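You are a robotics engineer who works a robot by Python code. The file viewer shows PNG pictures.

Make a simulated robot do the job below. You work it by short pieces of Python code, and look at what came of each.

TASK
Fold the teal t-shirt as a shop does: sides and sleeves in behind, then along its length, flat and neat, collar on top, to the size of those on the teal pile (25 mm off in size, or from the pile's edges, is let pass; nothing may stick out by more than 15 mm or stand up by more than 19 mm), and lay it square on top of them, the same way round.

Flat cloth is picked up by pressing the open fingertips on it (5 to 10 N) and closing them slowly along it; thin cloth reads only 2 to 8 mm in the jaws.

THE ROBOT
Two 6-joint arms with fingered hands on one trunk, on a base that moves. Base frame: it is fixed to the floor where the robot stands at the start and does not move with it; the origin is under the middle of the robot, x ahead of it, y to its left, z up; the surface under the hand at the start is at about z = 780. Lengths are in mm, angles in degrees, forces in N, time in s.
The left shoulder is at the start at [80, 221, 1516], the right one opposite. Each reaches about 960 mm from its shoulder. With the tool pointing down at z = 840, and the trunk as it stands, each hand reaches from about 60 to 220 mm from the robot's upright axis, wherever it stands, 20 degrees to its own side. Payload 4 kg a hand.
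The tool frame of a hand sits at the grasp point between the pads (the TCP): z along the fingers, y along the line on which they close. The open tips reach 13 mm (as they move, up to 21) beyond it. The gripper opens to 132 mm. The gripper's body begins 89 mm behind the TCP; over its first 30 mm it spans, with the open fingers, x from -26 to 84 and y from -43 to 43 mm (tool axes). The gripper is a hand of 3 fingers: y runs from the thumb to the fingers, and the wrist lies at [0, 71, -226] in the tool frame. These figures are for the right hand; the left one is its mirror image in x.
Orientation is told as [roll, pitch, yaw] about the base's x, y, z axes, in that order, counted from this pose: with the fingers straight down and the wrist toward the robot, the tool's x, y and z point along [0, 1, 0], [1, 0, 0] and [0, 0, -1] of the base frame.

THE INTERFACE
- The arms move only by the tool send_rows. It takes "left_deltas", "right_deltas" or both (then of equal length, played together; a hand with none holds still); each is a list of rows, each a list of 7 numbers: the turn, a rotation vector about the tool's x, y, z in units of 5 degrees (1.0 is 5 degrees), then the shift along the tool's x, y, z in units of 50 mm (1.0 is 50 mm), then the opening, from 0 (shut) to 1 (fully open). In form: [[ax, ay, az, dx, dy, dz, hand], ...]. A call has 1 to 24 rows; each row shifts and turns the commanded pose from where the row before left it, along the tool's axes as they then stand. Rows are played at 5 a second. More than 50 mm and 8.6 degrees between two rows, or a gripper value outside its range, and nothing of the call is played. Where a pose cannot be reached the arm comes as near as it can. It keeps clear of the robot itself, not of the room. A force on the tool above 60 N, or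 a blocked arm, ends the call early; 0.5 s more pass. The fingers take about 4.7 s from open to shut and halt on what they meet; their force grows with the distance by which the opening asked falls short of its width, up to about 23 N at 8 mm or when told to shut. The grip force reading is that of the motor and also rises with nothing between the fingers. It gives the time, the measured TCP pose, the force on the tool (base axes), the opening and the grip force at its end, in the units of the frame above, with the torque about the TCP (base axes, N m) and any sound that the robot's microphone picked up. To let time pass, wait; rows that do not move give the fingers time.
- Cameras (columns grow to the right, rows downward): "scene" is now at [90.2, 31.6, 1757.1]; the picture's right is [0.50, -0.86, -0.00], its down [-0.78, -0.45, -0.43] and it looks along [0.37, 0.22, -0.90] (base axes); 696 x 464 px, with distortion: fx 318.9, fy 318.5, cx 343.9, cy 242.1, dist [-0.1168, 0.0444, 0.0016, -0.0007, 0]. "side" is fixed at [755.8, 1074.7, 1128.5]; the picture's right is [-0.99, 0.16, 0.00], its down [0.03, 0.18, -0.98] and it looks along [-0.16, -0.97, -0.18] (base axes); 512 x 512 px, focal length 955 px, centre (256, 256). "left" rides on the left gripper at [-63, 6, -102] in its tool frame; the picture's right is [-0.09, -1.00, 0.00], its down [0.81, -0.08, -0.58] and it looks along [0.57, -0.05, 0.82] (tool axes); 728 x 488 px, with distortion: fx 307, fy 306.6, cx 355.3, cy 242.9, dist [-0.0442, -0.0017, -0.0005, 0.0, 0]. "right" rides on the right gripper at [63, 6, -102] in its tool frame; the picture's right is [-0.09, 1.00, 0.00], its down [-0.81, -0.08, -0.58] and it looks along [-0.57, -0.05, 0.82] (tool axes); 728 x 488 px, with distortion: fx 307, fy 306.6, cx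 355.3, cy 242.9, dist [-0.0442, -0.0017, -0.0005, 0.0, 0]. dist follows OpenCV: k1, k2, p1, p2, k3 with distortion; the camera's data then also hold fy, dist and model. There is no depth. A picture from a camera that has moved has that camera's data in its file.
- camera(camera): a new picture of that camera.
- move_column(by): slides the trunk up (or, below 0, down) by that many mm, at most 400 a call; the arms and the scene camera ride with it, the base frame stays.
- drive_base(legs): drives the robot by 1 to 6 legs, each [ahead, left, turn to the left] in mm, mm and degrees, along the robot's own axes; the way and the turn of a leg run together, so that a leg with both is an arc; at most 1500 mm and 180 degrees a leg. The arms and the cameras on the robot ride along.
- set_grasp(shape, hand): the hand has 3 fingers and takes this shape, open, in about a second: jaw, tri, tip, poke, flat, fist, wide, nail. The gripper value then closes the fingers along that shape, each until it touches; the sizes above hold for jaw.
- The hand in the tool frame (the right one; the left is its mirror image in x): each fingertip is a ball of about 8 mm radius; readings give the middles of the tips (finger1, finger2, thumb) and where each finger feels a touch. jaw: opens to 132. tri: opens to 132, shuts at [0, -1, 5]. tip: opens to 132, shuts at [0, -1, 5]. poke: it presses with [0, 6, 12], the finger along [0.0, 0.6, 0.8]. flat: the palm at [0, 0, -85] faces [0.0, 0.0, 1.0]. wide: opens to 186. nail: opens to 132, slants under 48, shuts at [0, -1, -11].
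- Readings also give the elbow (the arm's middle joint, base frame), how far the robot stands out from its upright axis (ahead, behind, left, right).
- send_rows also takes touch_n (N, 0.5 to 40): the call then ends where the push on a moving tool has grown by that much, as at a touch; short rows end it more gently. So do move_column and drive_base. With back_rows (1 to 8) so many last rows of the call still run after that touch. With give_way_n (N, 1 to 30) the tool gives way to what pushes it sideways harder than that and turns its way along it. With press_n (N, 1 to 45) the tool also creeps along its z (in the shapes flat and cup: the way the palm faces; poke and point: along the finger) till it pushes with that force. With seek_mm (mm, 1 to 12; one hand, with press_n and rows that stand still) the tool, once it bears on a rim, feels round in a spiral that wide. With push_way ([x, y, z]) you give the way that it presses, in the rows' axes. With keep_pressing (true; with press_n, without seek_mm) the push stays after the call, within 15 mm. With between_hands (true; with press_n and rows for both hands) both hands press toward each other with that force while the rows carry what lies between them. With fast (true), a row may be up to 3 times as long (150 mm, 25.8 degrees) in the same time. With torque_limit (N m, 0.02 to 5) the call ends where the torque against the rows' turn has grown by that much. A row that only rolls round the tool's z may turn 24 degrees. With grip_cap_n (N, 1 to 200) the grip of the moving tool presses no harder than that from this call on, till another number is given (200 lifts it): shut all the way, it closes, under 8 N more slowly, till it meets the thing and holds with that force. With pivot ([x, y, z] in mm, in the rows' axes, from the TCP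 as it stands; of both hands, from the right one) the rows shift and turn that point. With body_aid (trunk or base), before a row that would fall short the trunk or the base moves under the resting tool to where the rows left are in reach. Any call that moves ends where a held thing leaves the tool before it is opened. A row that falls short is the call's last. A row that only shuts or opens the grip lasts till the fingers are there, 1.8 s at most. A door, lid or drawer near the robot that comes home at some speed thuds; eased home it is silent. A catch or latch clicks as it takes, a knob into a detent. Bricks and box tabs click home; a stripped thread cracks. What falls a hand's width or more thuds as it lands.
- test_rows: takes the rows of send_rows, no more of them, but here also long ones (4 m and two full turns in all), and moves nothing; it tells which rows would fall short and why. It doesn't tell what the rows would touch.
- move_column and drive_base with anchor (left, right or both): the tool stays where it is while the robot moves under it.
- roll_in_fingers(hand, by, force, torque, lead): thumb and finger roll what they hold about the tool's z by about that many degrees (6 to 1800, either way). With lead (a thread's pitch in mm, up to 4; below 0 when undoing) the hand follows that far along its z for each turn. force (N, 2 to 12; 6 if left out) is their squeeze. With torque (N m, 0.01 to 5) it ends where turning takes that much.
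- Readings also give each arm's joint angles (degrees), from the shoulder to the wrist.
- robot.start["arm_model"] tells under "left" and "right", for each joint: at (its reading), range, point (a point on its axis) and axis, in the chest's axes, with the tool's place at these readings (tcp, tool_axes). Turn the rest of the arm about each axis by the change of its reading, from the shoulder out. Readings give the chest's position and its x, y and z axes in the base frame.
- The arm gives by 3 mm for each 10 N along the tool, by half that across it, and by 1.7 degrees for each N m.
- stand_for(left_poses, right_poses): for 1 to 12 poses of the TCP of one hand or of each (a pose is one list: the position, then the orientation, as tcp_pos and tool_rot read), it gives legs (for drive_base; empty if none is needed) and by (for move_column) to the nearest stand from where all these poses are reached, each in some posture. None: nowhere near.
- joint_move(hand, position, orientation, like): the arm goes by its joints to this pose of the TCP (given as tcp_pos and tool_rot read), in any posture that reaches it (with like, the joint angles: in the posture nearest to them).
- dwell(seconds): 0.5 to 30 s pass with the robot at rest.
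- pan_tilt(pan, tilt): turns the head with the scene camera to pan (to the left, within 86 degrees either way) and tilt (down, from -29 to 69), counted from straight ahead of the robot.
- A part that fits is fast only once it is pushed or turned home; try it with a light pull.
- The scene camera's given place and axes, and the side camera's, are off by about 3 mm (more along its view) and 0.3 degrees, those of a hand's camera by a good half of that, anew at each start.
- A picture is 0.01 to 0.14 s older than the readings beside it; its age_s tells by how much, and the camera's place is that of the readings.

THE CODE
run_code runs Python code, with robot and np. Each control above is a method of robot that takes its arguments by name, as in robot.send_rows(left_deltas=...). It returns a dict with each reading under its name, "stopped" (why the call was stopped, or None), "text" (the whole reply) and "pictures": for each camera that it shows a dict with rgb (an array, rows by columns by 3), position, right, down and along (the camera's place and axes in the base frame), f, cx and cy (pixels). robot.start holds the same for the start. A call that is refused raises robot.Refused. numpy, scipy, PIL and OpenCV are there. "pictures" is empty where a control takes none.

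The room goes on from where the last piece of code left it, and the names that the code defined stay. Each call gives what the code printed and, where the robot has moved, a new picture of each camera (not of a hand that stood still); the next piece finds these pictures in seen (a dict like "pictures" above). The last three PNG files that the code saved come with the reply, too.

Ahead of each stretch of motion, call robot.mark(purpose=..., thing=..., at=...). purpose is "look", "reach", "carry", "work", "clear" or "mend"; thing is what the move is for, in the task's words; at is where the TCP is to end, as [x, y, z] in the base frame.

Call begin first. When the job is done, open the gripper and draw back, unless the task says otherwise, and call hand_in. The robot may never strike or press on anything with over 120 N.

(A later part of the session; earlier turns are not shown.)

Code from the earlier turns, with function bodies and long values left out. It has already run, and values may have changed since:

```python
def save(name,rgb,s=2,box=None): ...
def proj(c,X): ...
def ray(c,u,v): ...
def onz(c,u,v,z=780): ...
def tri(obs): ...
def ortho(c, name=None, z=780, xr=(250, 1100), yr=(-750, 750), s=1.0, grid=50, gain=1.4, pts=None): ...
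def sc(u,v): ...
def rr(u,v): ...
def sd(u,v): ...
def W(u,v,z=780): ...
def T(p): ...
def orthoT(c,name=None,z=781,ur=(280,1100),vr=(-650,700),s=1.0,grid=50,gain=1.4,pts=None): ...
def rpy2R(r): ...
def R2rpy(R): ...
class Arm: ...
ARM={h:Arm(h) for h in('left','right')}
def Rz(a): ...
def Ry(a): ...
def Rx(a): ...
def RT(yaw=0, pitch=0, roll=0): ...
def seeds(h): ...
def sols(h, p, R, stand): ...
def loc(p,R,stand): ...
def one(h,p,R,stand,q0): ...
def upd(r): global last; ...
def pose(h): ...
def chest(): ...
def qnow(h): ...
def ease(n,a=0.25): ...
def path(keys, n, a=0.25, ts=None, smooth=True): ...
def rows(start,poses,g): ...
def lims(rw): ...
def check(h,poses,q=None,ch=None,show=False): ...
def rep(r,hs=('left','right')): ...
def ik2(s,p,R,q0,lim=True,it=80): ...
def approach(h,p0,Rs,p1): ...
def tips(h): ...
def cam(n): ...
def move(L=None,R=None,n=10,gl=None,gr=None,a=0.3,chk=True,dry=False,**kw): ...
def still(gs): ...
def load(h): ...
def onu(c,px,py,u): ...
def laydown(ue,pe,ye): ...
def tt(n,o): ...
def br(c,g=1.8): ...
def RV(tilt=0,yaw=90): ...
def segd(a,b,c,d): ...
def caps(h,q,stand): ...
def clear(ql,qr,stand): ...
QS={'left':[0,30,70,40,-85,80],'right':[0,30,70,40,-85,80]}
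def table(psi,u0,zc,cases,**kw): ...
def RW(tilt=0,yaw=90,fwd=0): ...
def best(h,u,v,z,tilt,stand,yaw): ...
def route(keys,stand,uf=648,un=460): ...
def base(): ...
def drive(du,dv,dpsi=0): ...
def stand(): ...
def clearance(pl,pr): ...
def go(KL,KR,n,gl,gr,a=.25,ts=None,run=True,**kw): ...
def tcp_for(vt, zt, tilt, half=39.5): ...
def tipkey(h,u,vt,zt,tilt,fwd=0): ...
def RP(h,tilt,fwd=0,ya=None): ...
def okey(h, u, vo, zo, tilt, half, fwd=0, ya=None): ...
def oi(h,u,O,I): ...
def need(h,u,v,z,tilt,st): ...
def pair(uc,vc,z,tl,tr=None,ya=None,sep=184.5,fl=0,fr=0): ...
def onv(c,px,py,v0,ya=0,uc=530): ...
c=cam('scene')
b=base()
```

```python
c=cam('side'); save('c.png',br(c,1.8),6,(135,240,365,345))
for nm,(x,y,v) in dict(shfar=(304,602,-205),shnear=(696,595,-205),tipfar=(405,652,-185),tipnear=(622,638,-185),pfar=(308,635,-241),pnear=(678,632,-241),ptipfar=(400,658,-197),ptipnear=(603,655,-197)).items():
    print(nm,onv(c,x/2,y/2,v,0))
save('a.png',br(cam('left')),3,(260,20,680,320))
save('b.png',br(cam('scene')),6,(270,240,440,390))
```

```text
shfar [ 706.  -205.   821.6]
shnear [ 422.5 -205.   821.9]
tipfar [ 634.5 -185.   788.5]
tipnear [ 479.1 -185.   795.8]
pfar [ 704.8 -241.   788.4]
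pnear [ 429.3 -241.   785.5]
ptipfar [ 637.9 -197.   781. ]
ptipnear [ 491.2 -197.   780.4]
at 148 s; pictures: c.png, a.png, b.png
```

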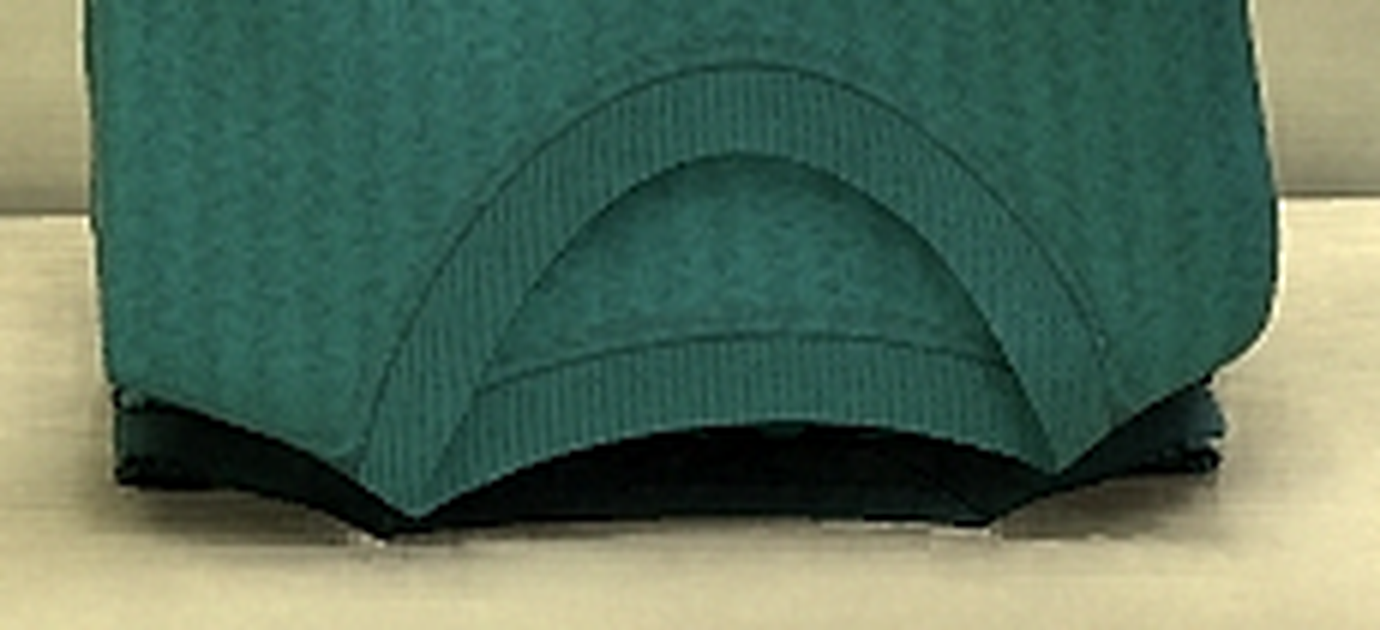

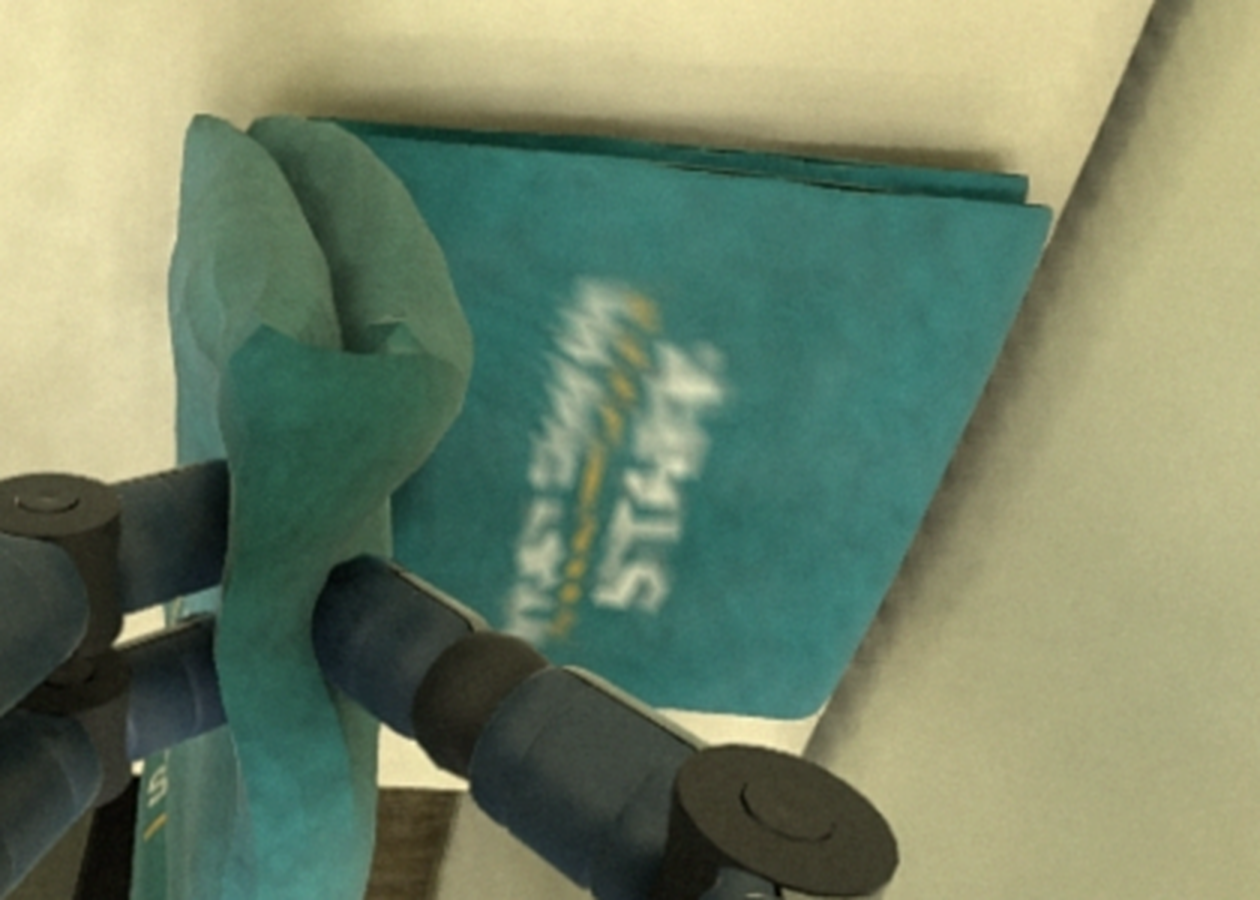

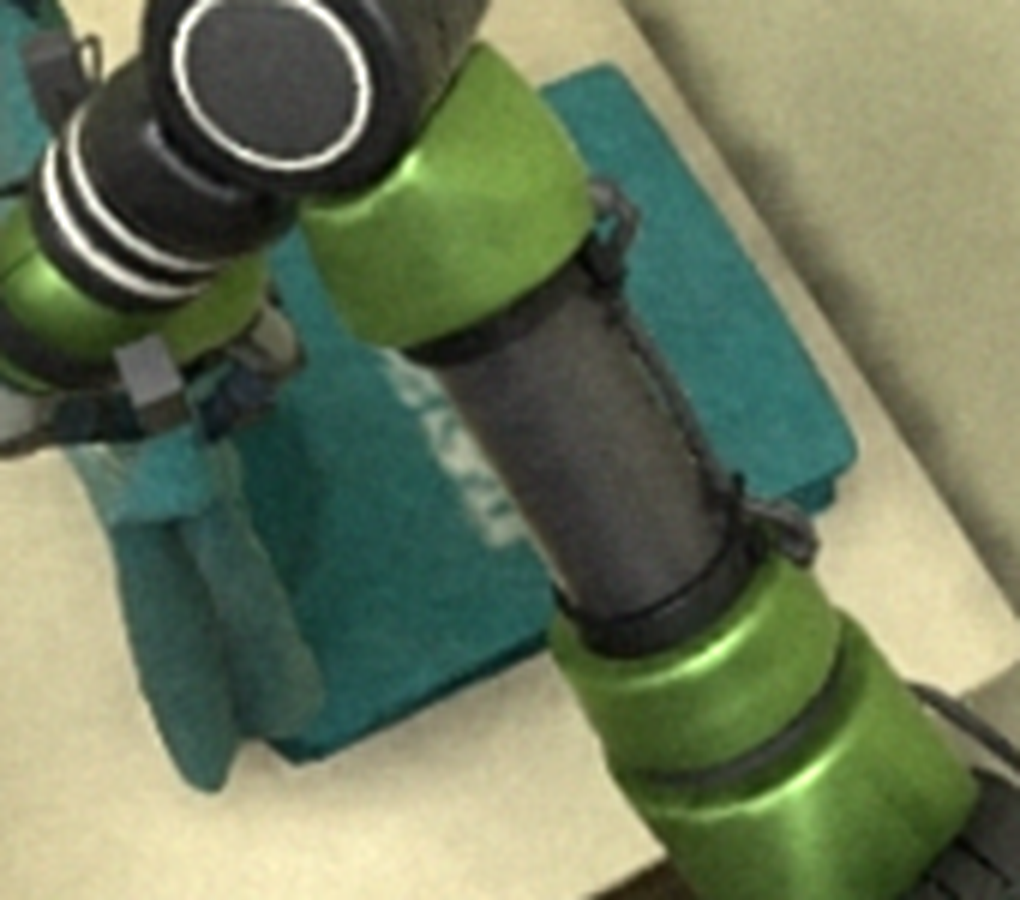

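```python
ks=[pair(576,-264,1132,4,ya=-2,fr=3),pair(574,-342,1055,15,ya=-2),pair(570,-432,962,16,8,ya=-2),pair(566.5,-497,892,10,-6,ya=-2)]
go([k[0] for k in ks],[k[1] for k in ks],18,0,0,run=False)
for tl in(-5,0,10,20):
    L,R_=pair(566,-533,866,tl,-15,ya=-2); s=stand()
    ql,el=one('left',*L,s,QS['left']); qr,er=one('right',*R_,s,QS['right']); print(tl,round(el,1),round(er,1),ARM['left'].margin(ql).min(),clear(ql,qr,s))
```

```text
left err 0.0 margin 4.9 max dq 7.3 end q [-25.  43.  29.  25. -51. 127.]
right err 0.0 margin 3.6 max dq 4.4 end q [  -6.    4.   89.   33. -103.   77.]
  arm-arm 37.0 wall 20.0
  lims (np.float64(2.5), np.float64(26.1)) (np.float64(3.6), np.float64(26.1))
  in reach
-5 0.2 0.0 10.37088283218254 (np.float64(45.32693408991631), np.float64(18.83185625278179))
0 6.1 0.0 10.115980901444834 (np.float64(42.33455057926385), np.float64(18.83185625278179))
10 22.3 0.0 7.147655692101452 (np.float64(35.87699195296918), np.float64(18.83185625278179))
20 39.7 0.0 2.0875335250092917 (np.float64(24.701606565585337), np.float64(18.83185625278179))
at 148 s; pictures: scene, side
```

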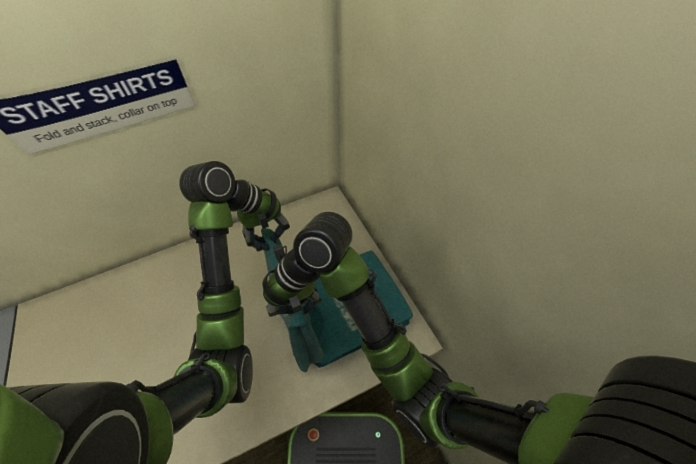

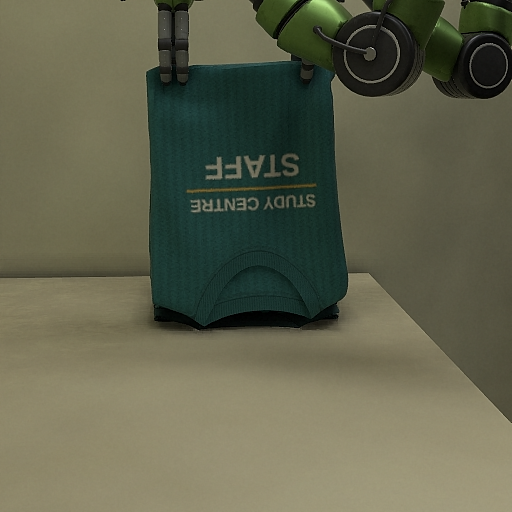

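```python
robot.mark(purpose="carry",thing="teal t-shirt",at=[float(x) for x in W(566,-532,866)])
ks=[pair(576,-264,1132,4,ya=-2,fr=3),pair(574,-342,1055,15,ya=-2),pair(570,-432,965,14,6,ya=-2),pair(566.5,-503,900,4,-10,ya=-2)]
r=go([k[0] for k in ks],[k[1] for k in ks],20,0,0)
save('a.png',br(cam('scene')),2,None); save('c.png',br(cam('side')),5,(120,170,400,350))
```

```text
left err 0.0 margin 4.9 max dq 5.6 end q [-24.  38.  40.  29. -53. 125.]
right err 0.0 margin 3.6 max dq 4.4 end q [  -8.    4.   91.   29. -103.   78.]
  arm-arm 37.0 wall 29.0
  lims (np.float64(2.3), np.float64(23.5)) (np.float64(3.7), np.float64(23.5))
t 152.8 stopped: None
  left uvz [ 658.7 -506.5  899.5] toolz [   0.    7. -100.] tooly [  3. 100.   7.] F [-0.3  0.5 -0.4] w 11.5 gf 23.4 q [-24.  37.  41.  29. -53. 125.]
  right uvz [ 474.5 -500.3  898.9] toolz [ -1. -17. -99.] tooly [ -3. -98.  17.] F [ 0.1  0.4 -0.1] w 12.5 gf 23.3 q [  -8.    4.   91.   29. -102.   78.]
at 153 s; pictures: scene, right, left, side, a.png, c.png
```

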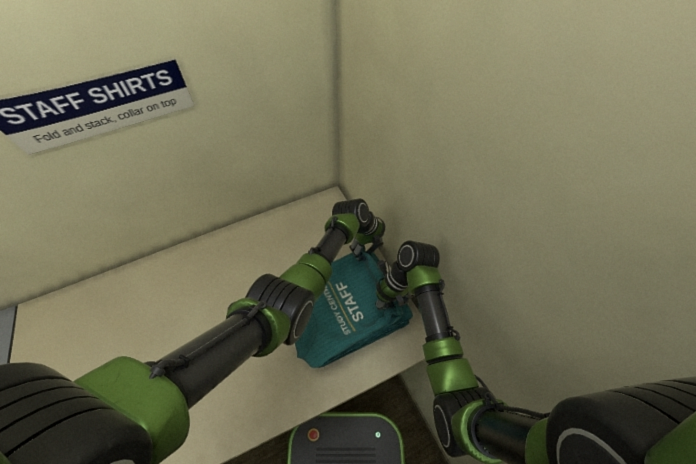

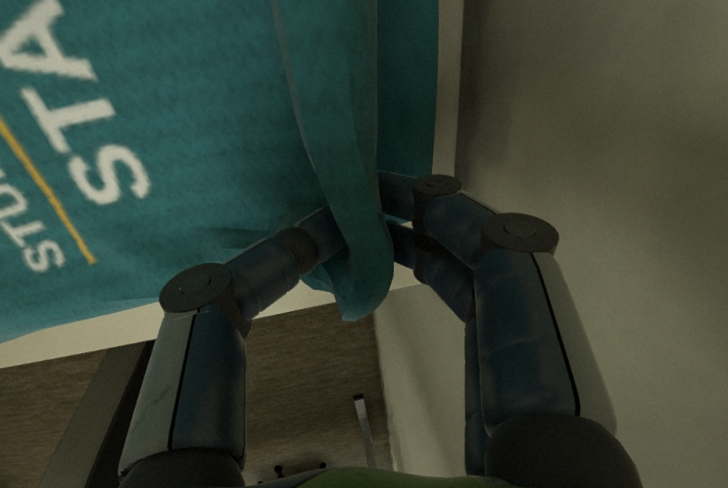

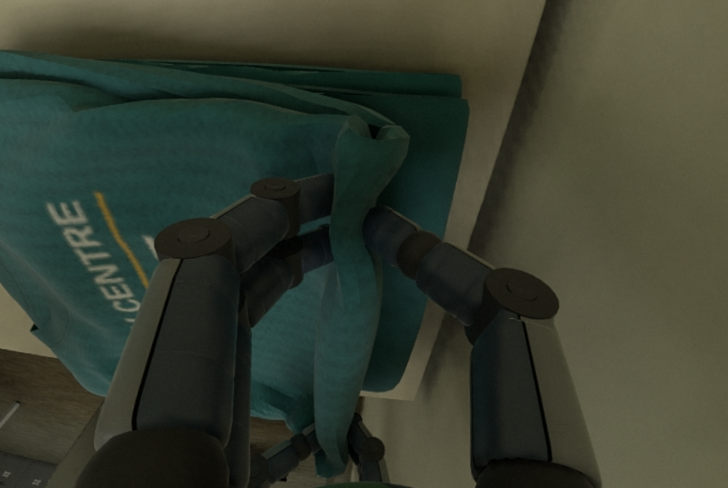

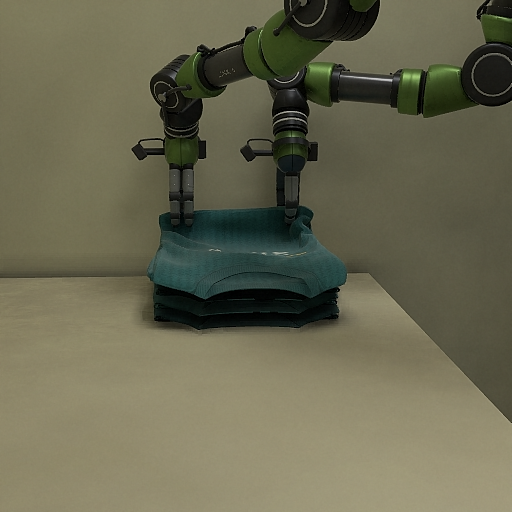

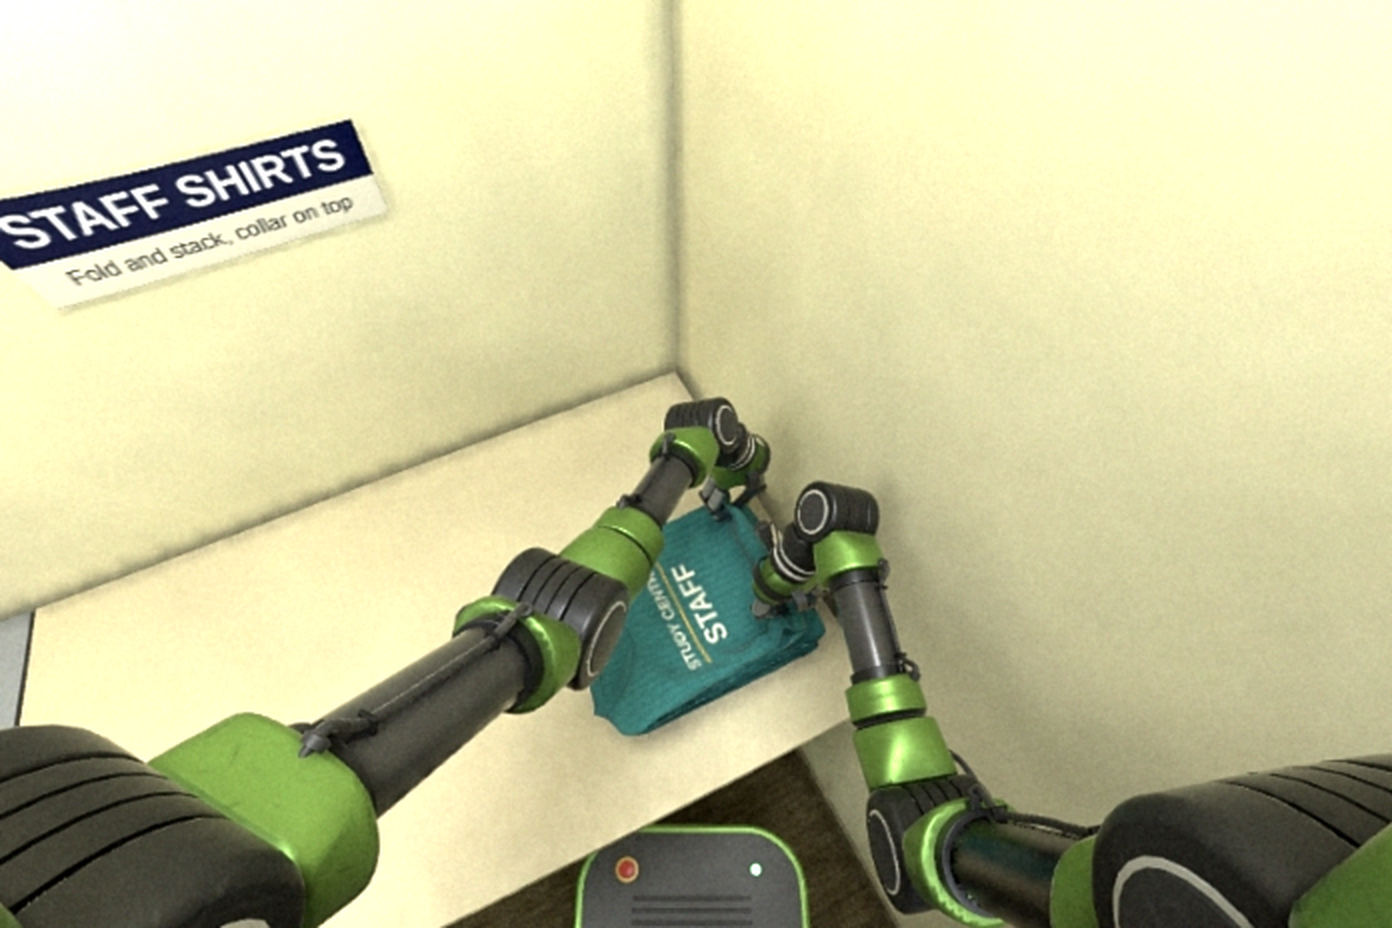

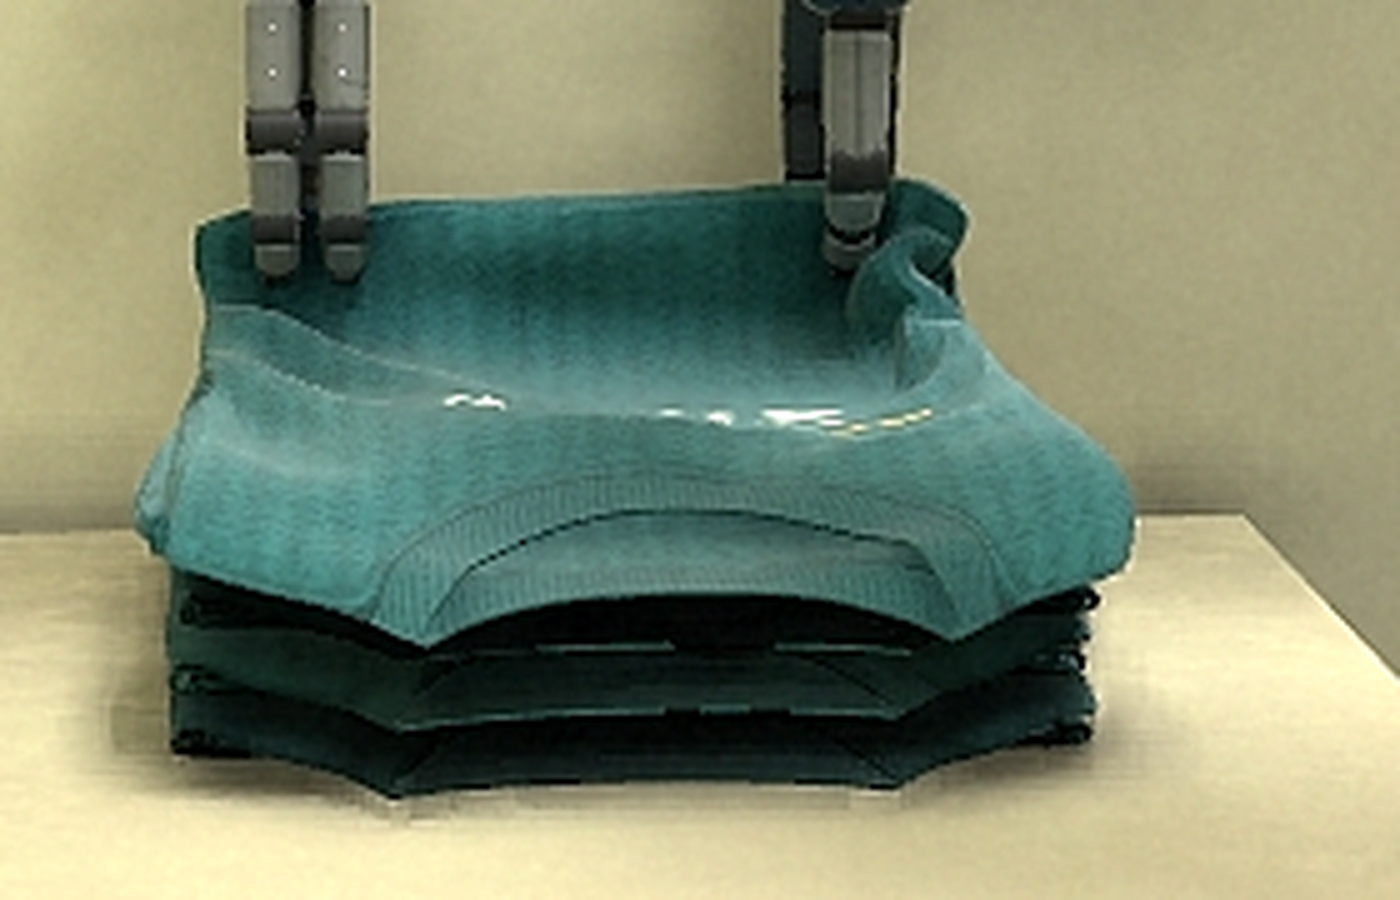

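```python
cs,cl,cr,cd=cam('scene'),cam('left'),cam('right'),cam('side')
save('a.png',br(cs),7,(280,235,430,380))
orthoT(cl,'b.png',z=845,ur=(380,780),vr=(-640,-150),s=2.4,grid=50,gain=2.2)
save('c.png',br(cl,2.2),2,None)
```

```text
at 153 s; pictures: a.png, b.png, c.png
```

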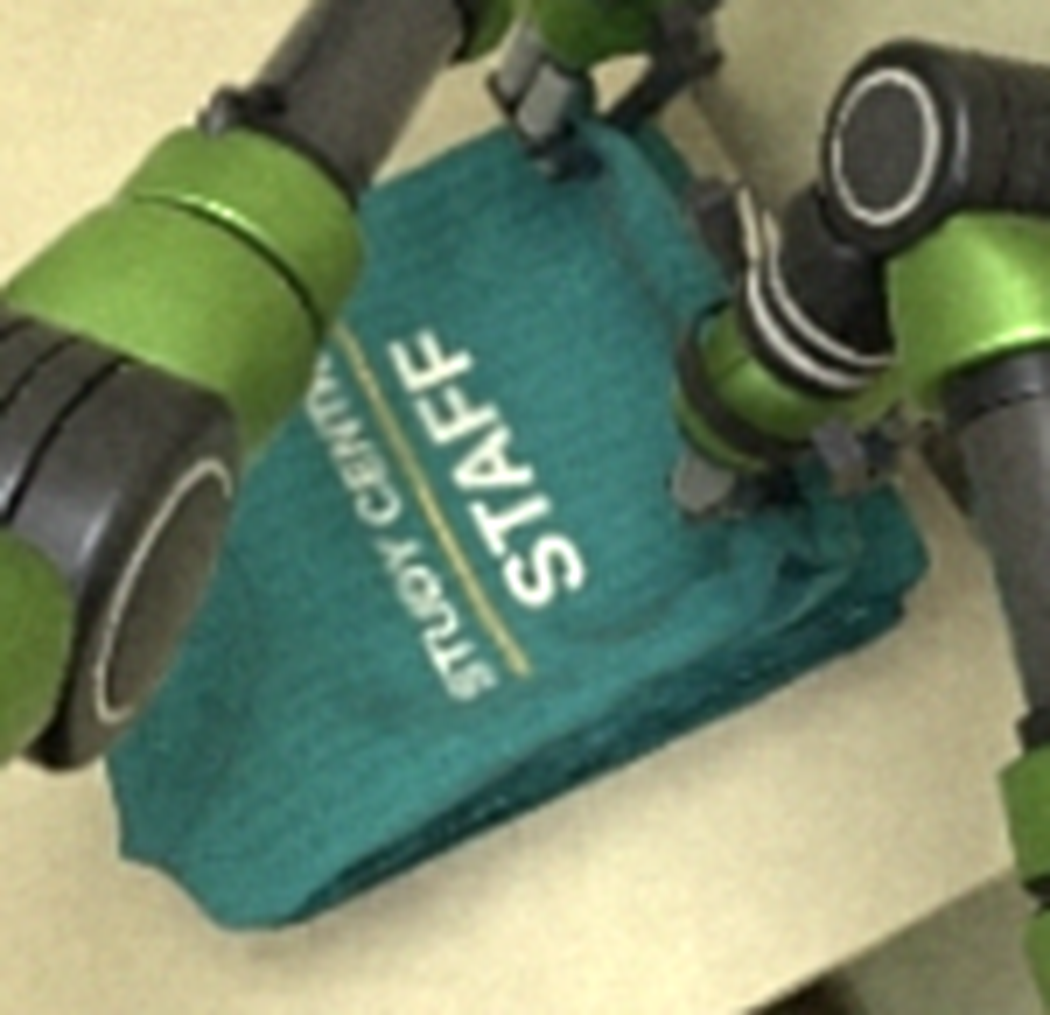

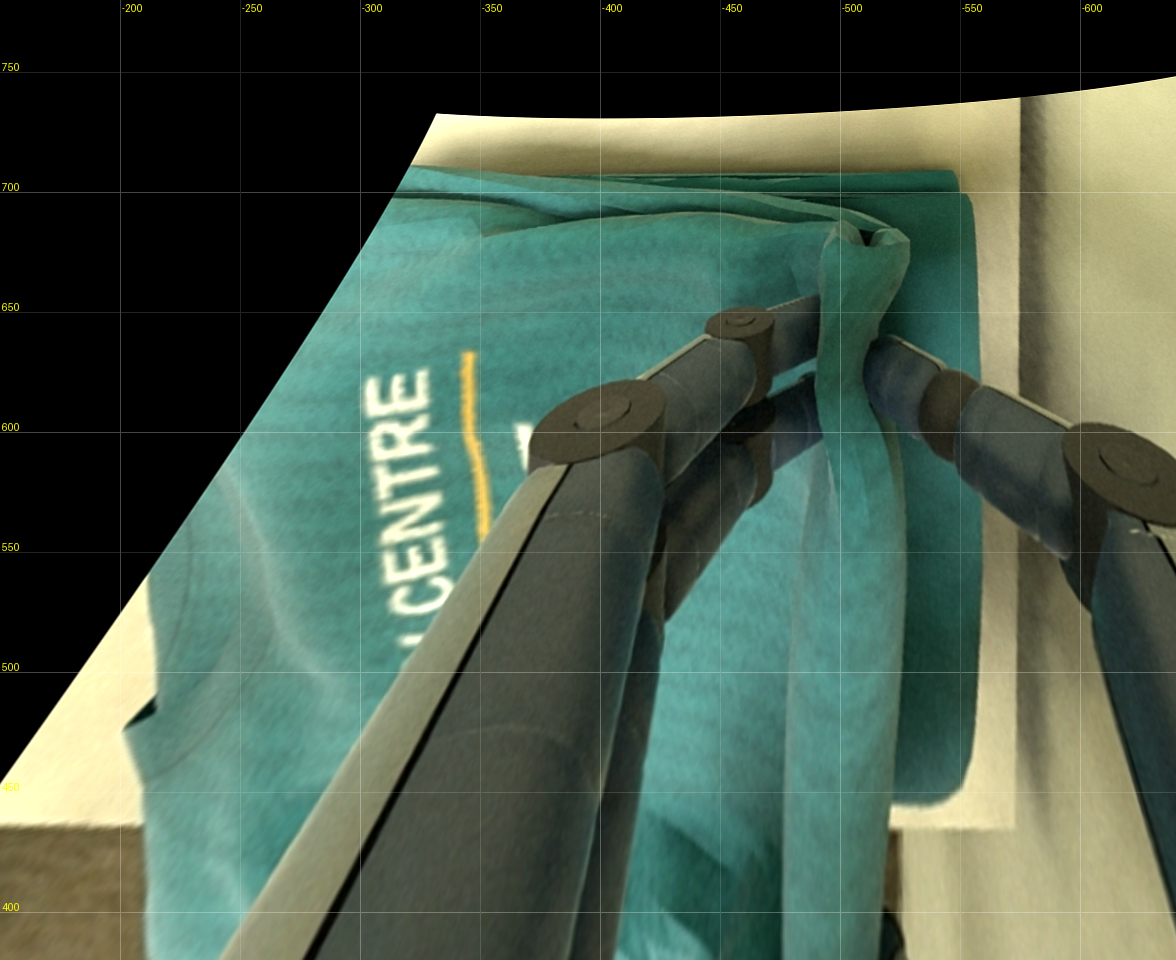

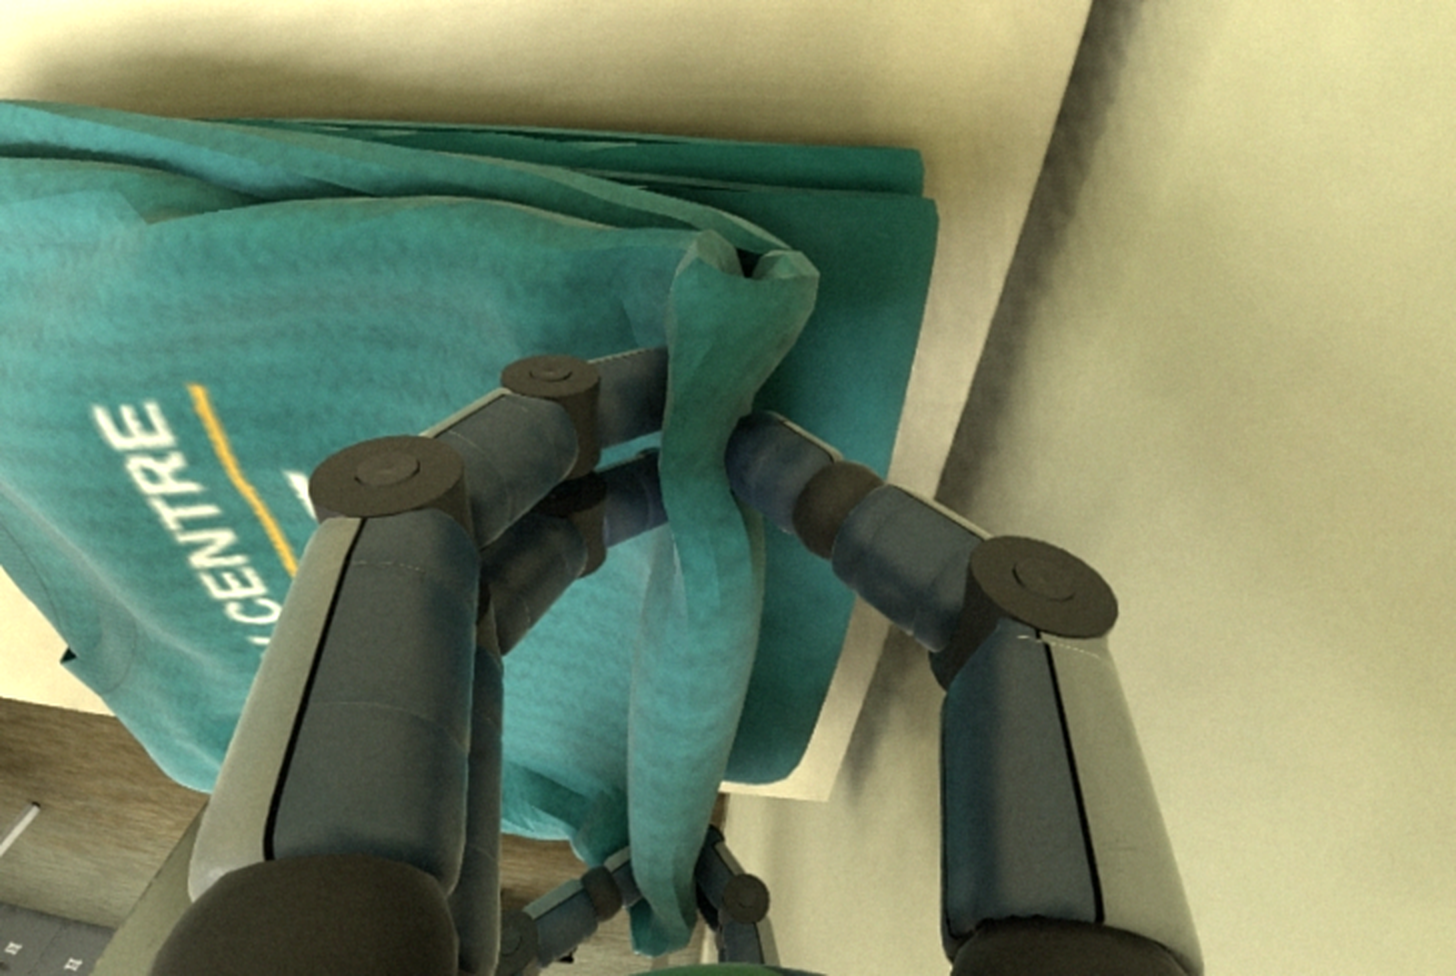

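```python
tt('near tip',[(cs,297.1,356.9),(cd,311.4,298),(cl,31,329.5)])
tt('near tip2',[(cs,297.1,356.9),(cd,311.4,298)])
tt('near shoulder',[(cs,313.6,367.9),(cd,346,283)])
for nm,(x,y) in dict(tipfar=(205.4,299.6),hemfar=(147,272.4),shfar=(152,281),shnear=(347.5,276)).items():
    print(nm,[np.round(onv(cd,x,y,v,0)) for v in(-190,-220,-250,-280)])
tt('yellow near',[(cs,280+527/7,235+675/7),(cr,95,262)])
tt('yellow far',[(cs,280+340/7,235+330/7),(cl,96.5,193)])
save('c.png',br(cd,2.0),12,(135,200,245,330))
save('b.png',br(cd,2.0),12,(265,195,365,330))
save('a.png',br(cr,2.2),2,None)
```

```text
near tip [ 472.7 -192.1  831.5] [array([-0.5, -0.3]), array([ 3.6, -4.5]), array([ 3.8, -7.8])]
near tip2 [ 475.6 -193.4  824.1] [array([-0.2, -0.7]), array([1.4, 0.4])]
near shoulder [ 421.5 -223.7  839.2] [array([-0.1, -0.4]), array([0.7, 0.2])]
tipfar [array([ 630., -190.,  826.]), array([ 629., -220.,  819.]), array([ 629., -250.,  812.]), array([ 628., -280.,  805.])]
hemfar [array([ 712., -190.,  866.]), array([ 713., -220.,  860.]), array([ 714., -250.,  855.]), array([ 715., -280.,  849.])]
shfar [array([ 705., -190.,  854.]), array([ 706., -220.,  848.]), array([ 707., -250.,  842.]), array([ 708., -280.,  835.])]
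shnear [array([ 426., -190.,  857.]), array([ 421., -220.,  851.]), array([ 416., -250.,  845.]), array([ 411., -280.,  838.])]
yellow near [ 458.4 -371.5  861.4] [array([-0.8, -0.4]), array([5.5, 2. ])]
yellow far [ 639.4 -367.6  862.3] [array([-1.5, -0.7]), array([9.9, 5.8])]
at 153 s; pictures: c.png, b.png, a.png
```

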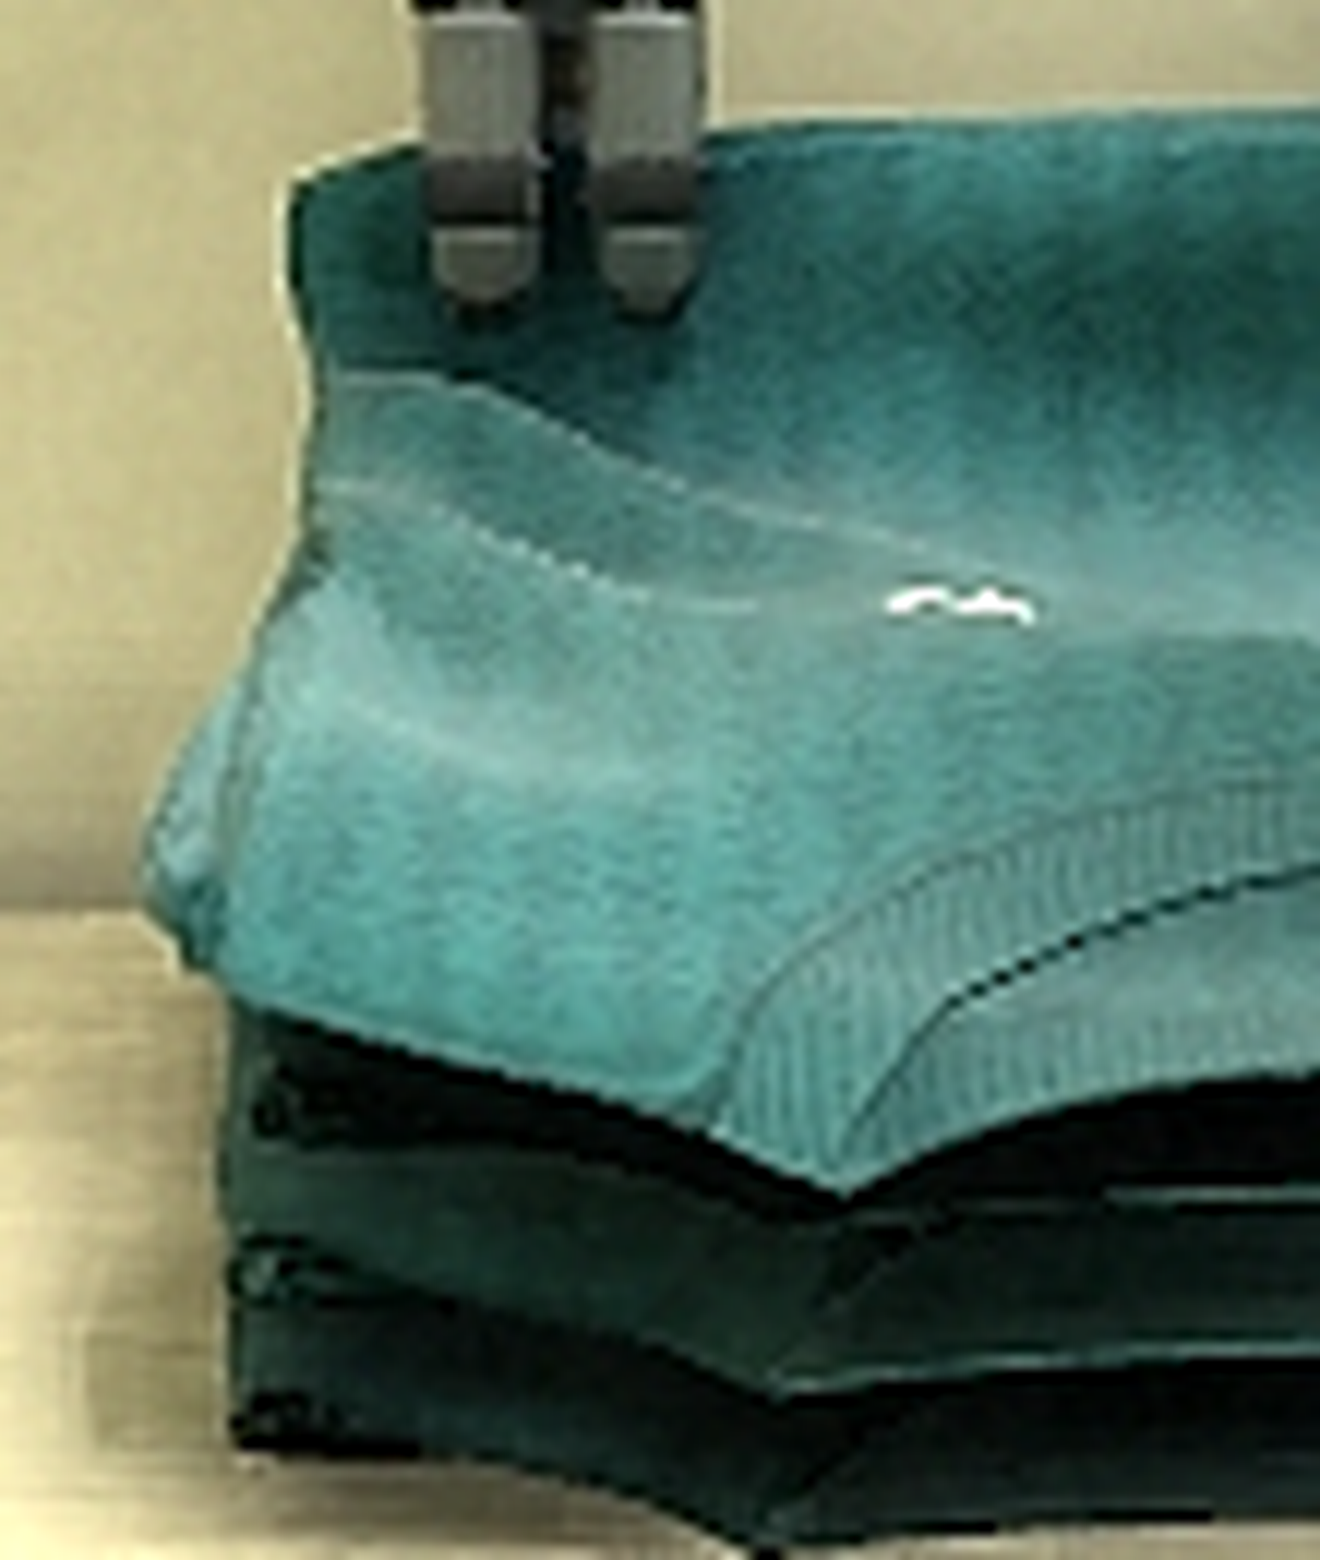

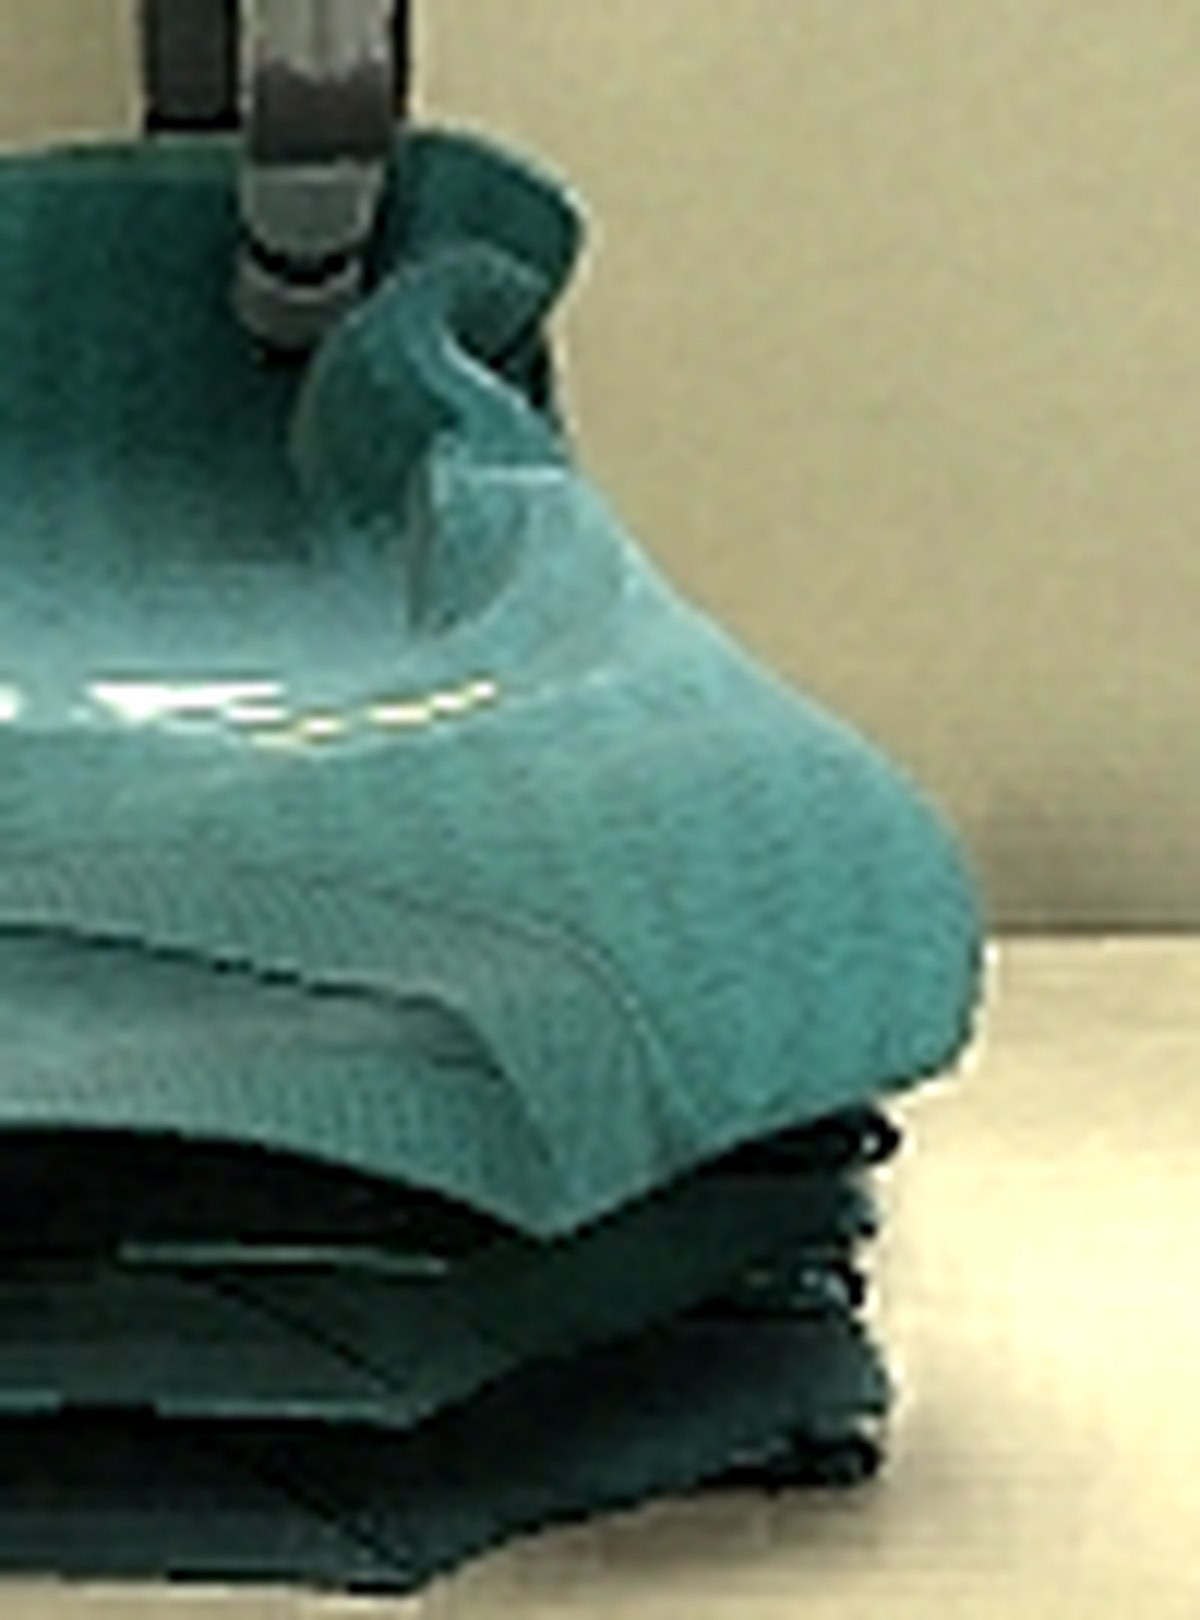

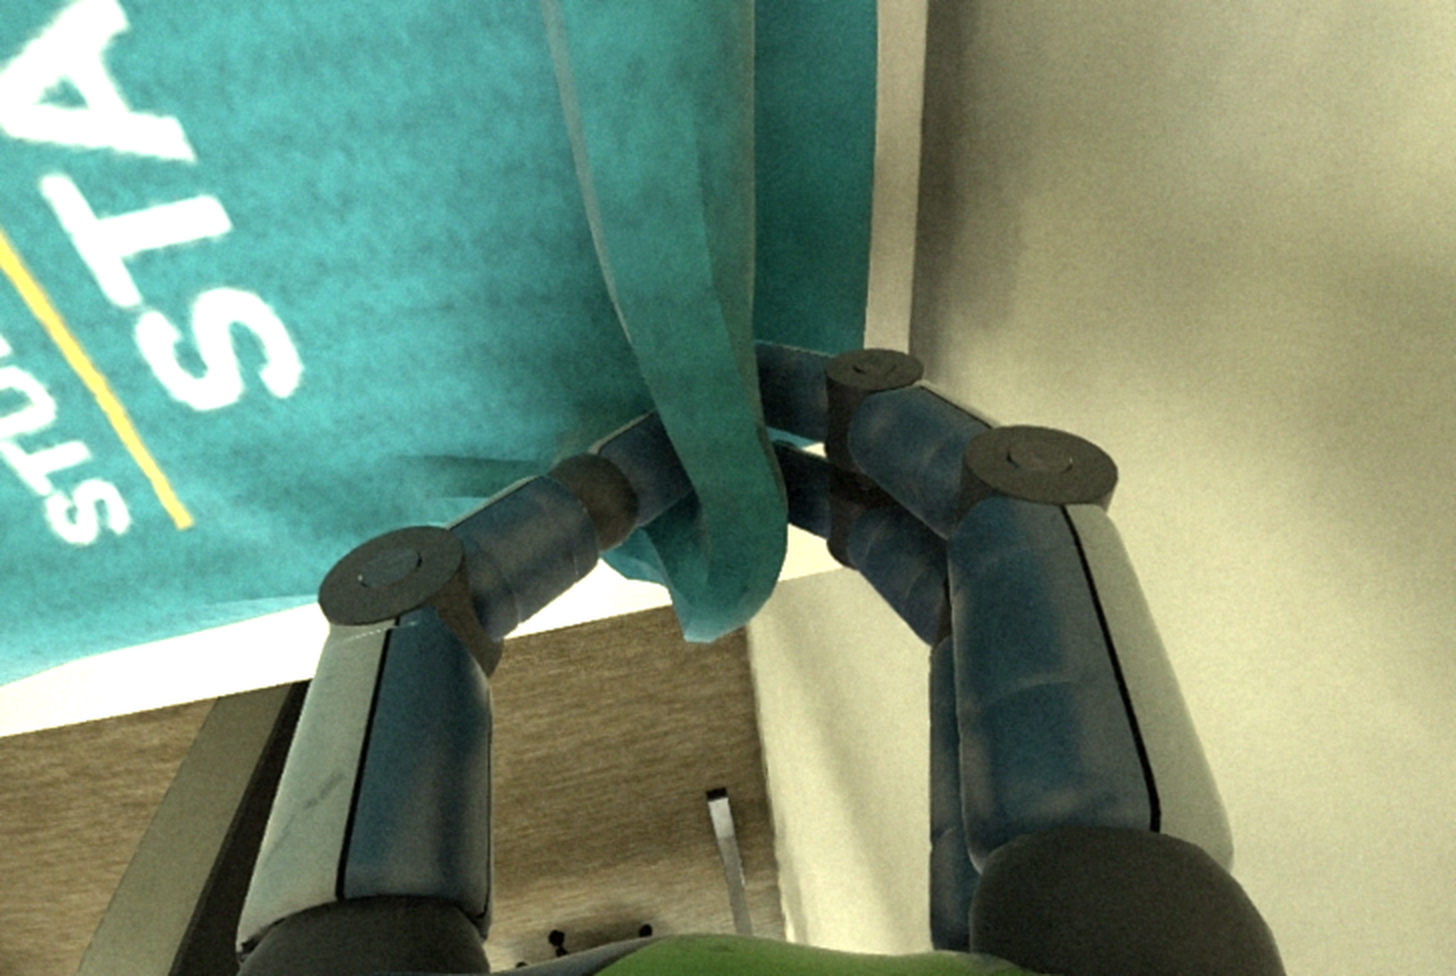

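```python
robot.mark(purpose="carry",thing="teal t-shirt",at=[float(x) for x in W(566.5,-527,884)])
L,R_=pair(566.5,-527,884,-2,-15,ya=-1.5)
r=go([L],[R_],5,0,0,a=.35)
if r and r['stopped'] is None:
    robot.mark(purpose="clear",thing="teal t-shirt",at=[float(x) for x in W(566.5,-527,884)])
    g=[[0,0,0,0,0,0,46/132]]
    r=rep(robot.send_rows(left_deltas=g,right_deltas=g))
save('a.png',br(cam('scene')),7,(280,235,430,380)); save('c.png',br(cam('side')),5,(120,170,400,350))
```

```text
left err 0.0 margin 29.4 max dq 2.8 end q [-23.  40.  31.  39. -45. 117.]
right err 0.0 margin 12.5 max dq 1.4 end q [  -7.    4.   89.   24. -100.   75.]
  arm-arm 46.0 wall 24.0
  lims (np.float64(1.6), np.float64(7.4)) (np.float64(1.4), np.float64(7.6))
t 154.3 stopped: None
  left uvz [ 659.3 -529.4  884.2] toolz [  -0.   -3. -100.] tooly [  3. 100.  -3.] F [-0.2  0.9 -0.6] w 11.5 gf 23.3 q [-24.  40.  31.  39. -45. 116.]
  right uvz [ 474.3 -524.3  884.5] toolz [ -0. -26. -97.] tooly [ -3. -97.  26.] F [0.6 1.2 0. ] w 12.5 gf 22.8 q [  -7.    4.   89.   24. -100.   75.]
t 155.6 stopped: None
  left uvz [ 659.3 -529.4  883.9] toolz [  -0.   -3. -100.] tooly [  3. 100.  -3.] F [ 0.2  0.1 -0.7] w 47.5 gf 0.0 q [-23.  40.  31.  39. -44. 116.]
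  right uvz [ 474.3 -524.5  884.6] toolz [ -0. -26. -97.] tooly [ -2. -97.  26.] F [0.2 0.5 0.3] w 47.0 gf 0.0 q [  -7.    4.   89.   24. -100.   75.]
at 156 s; pictures: scene, right, left, side, a.png, c.png
```

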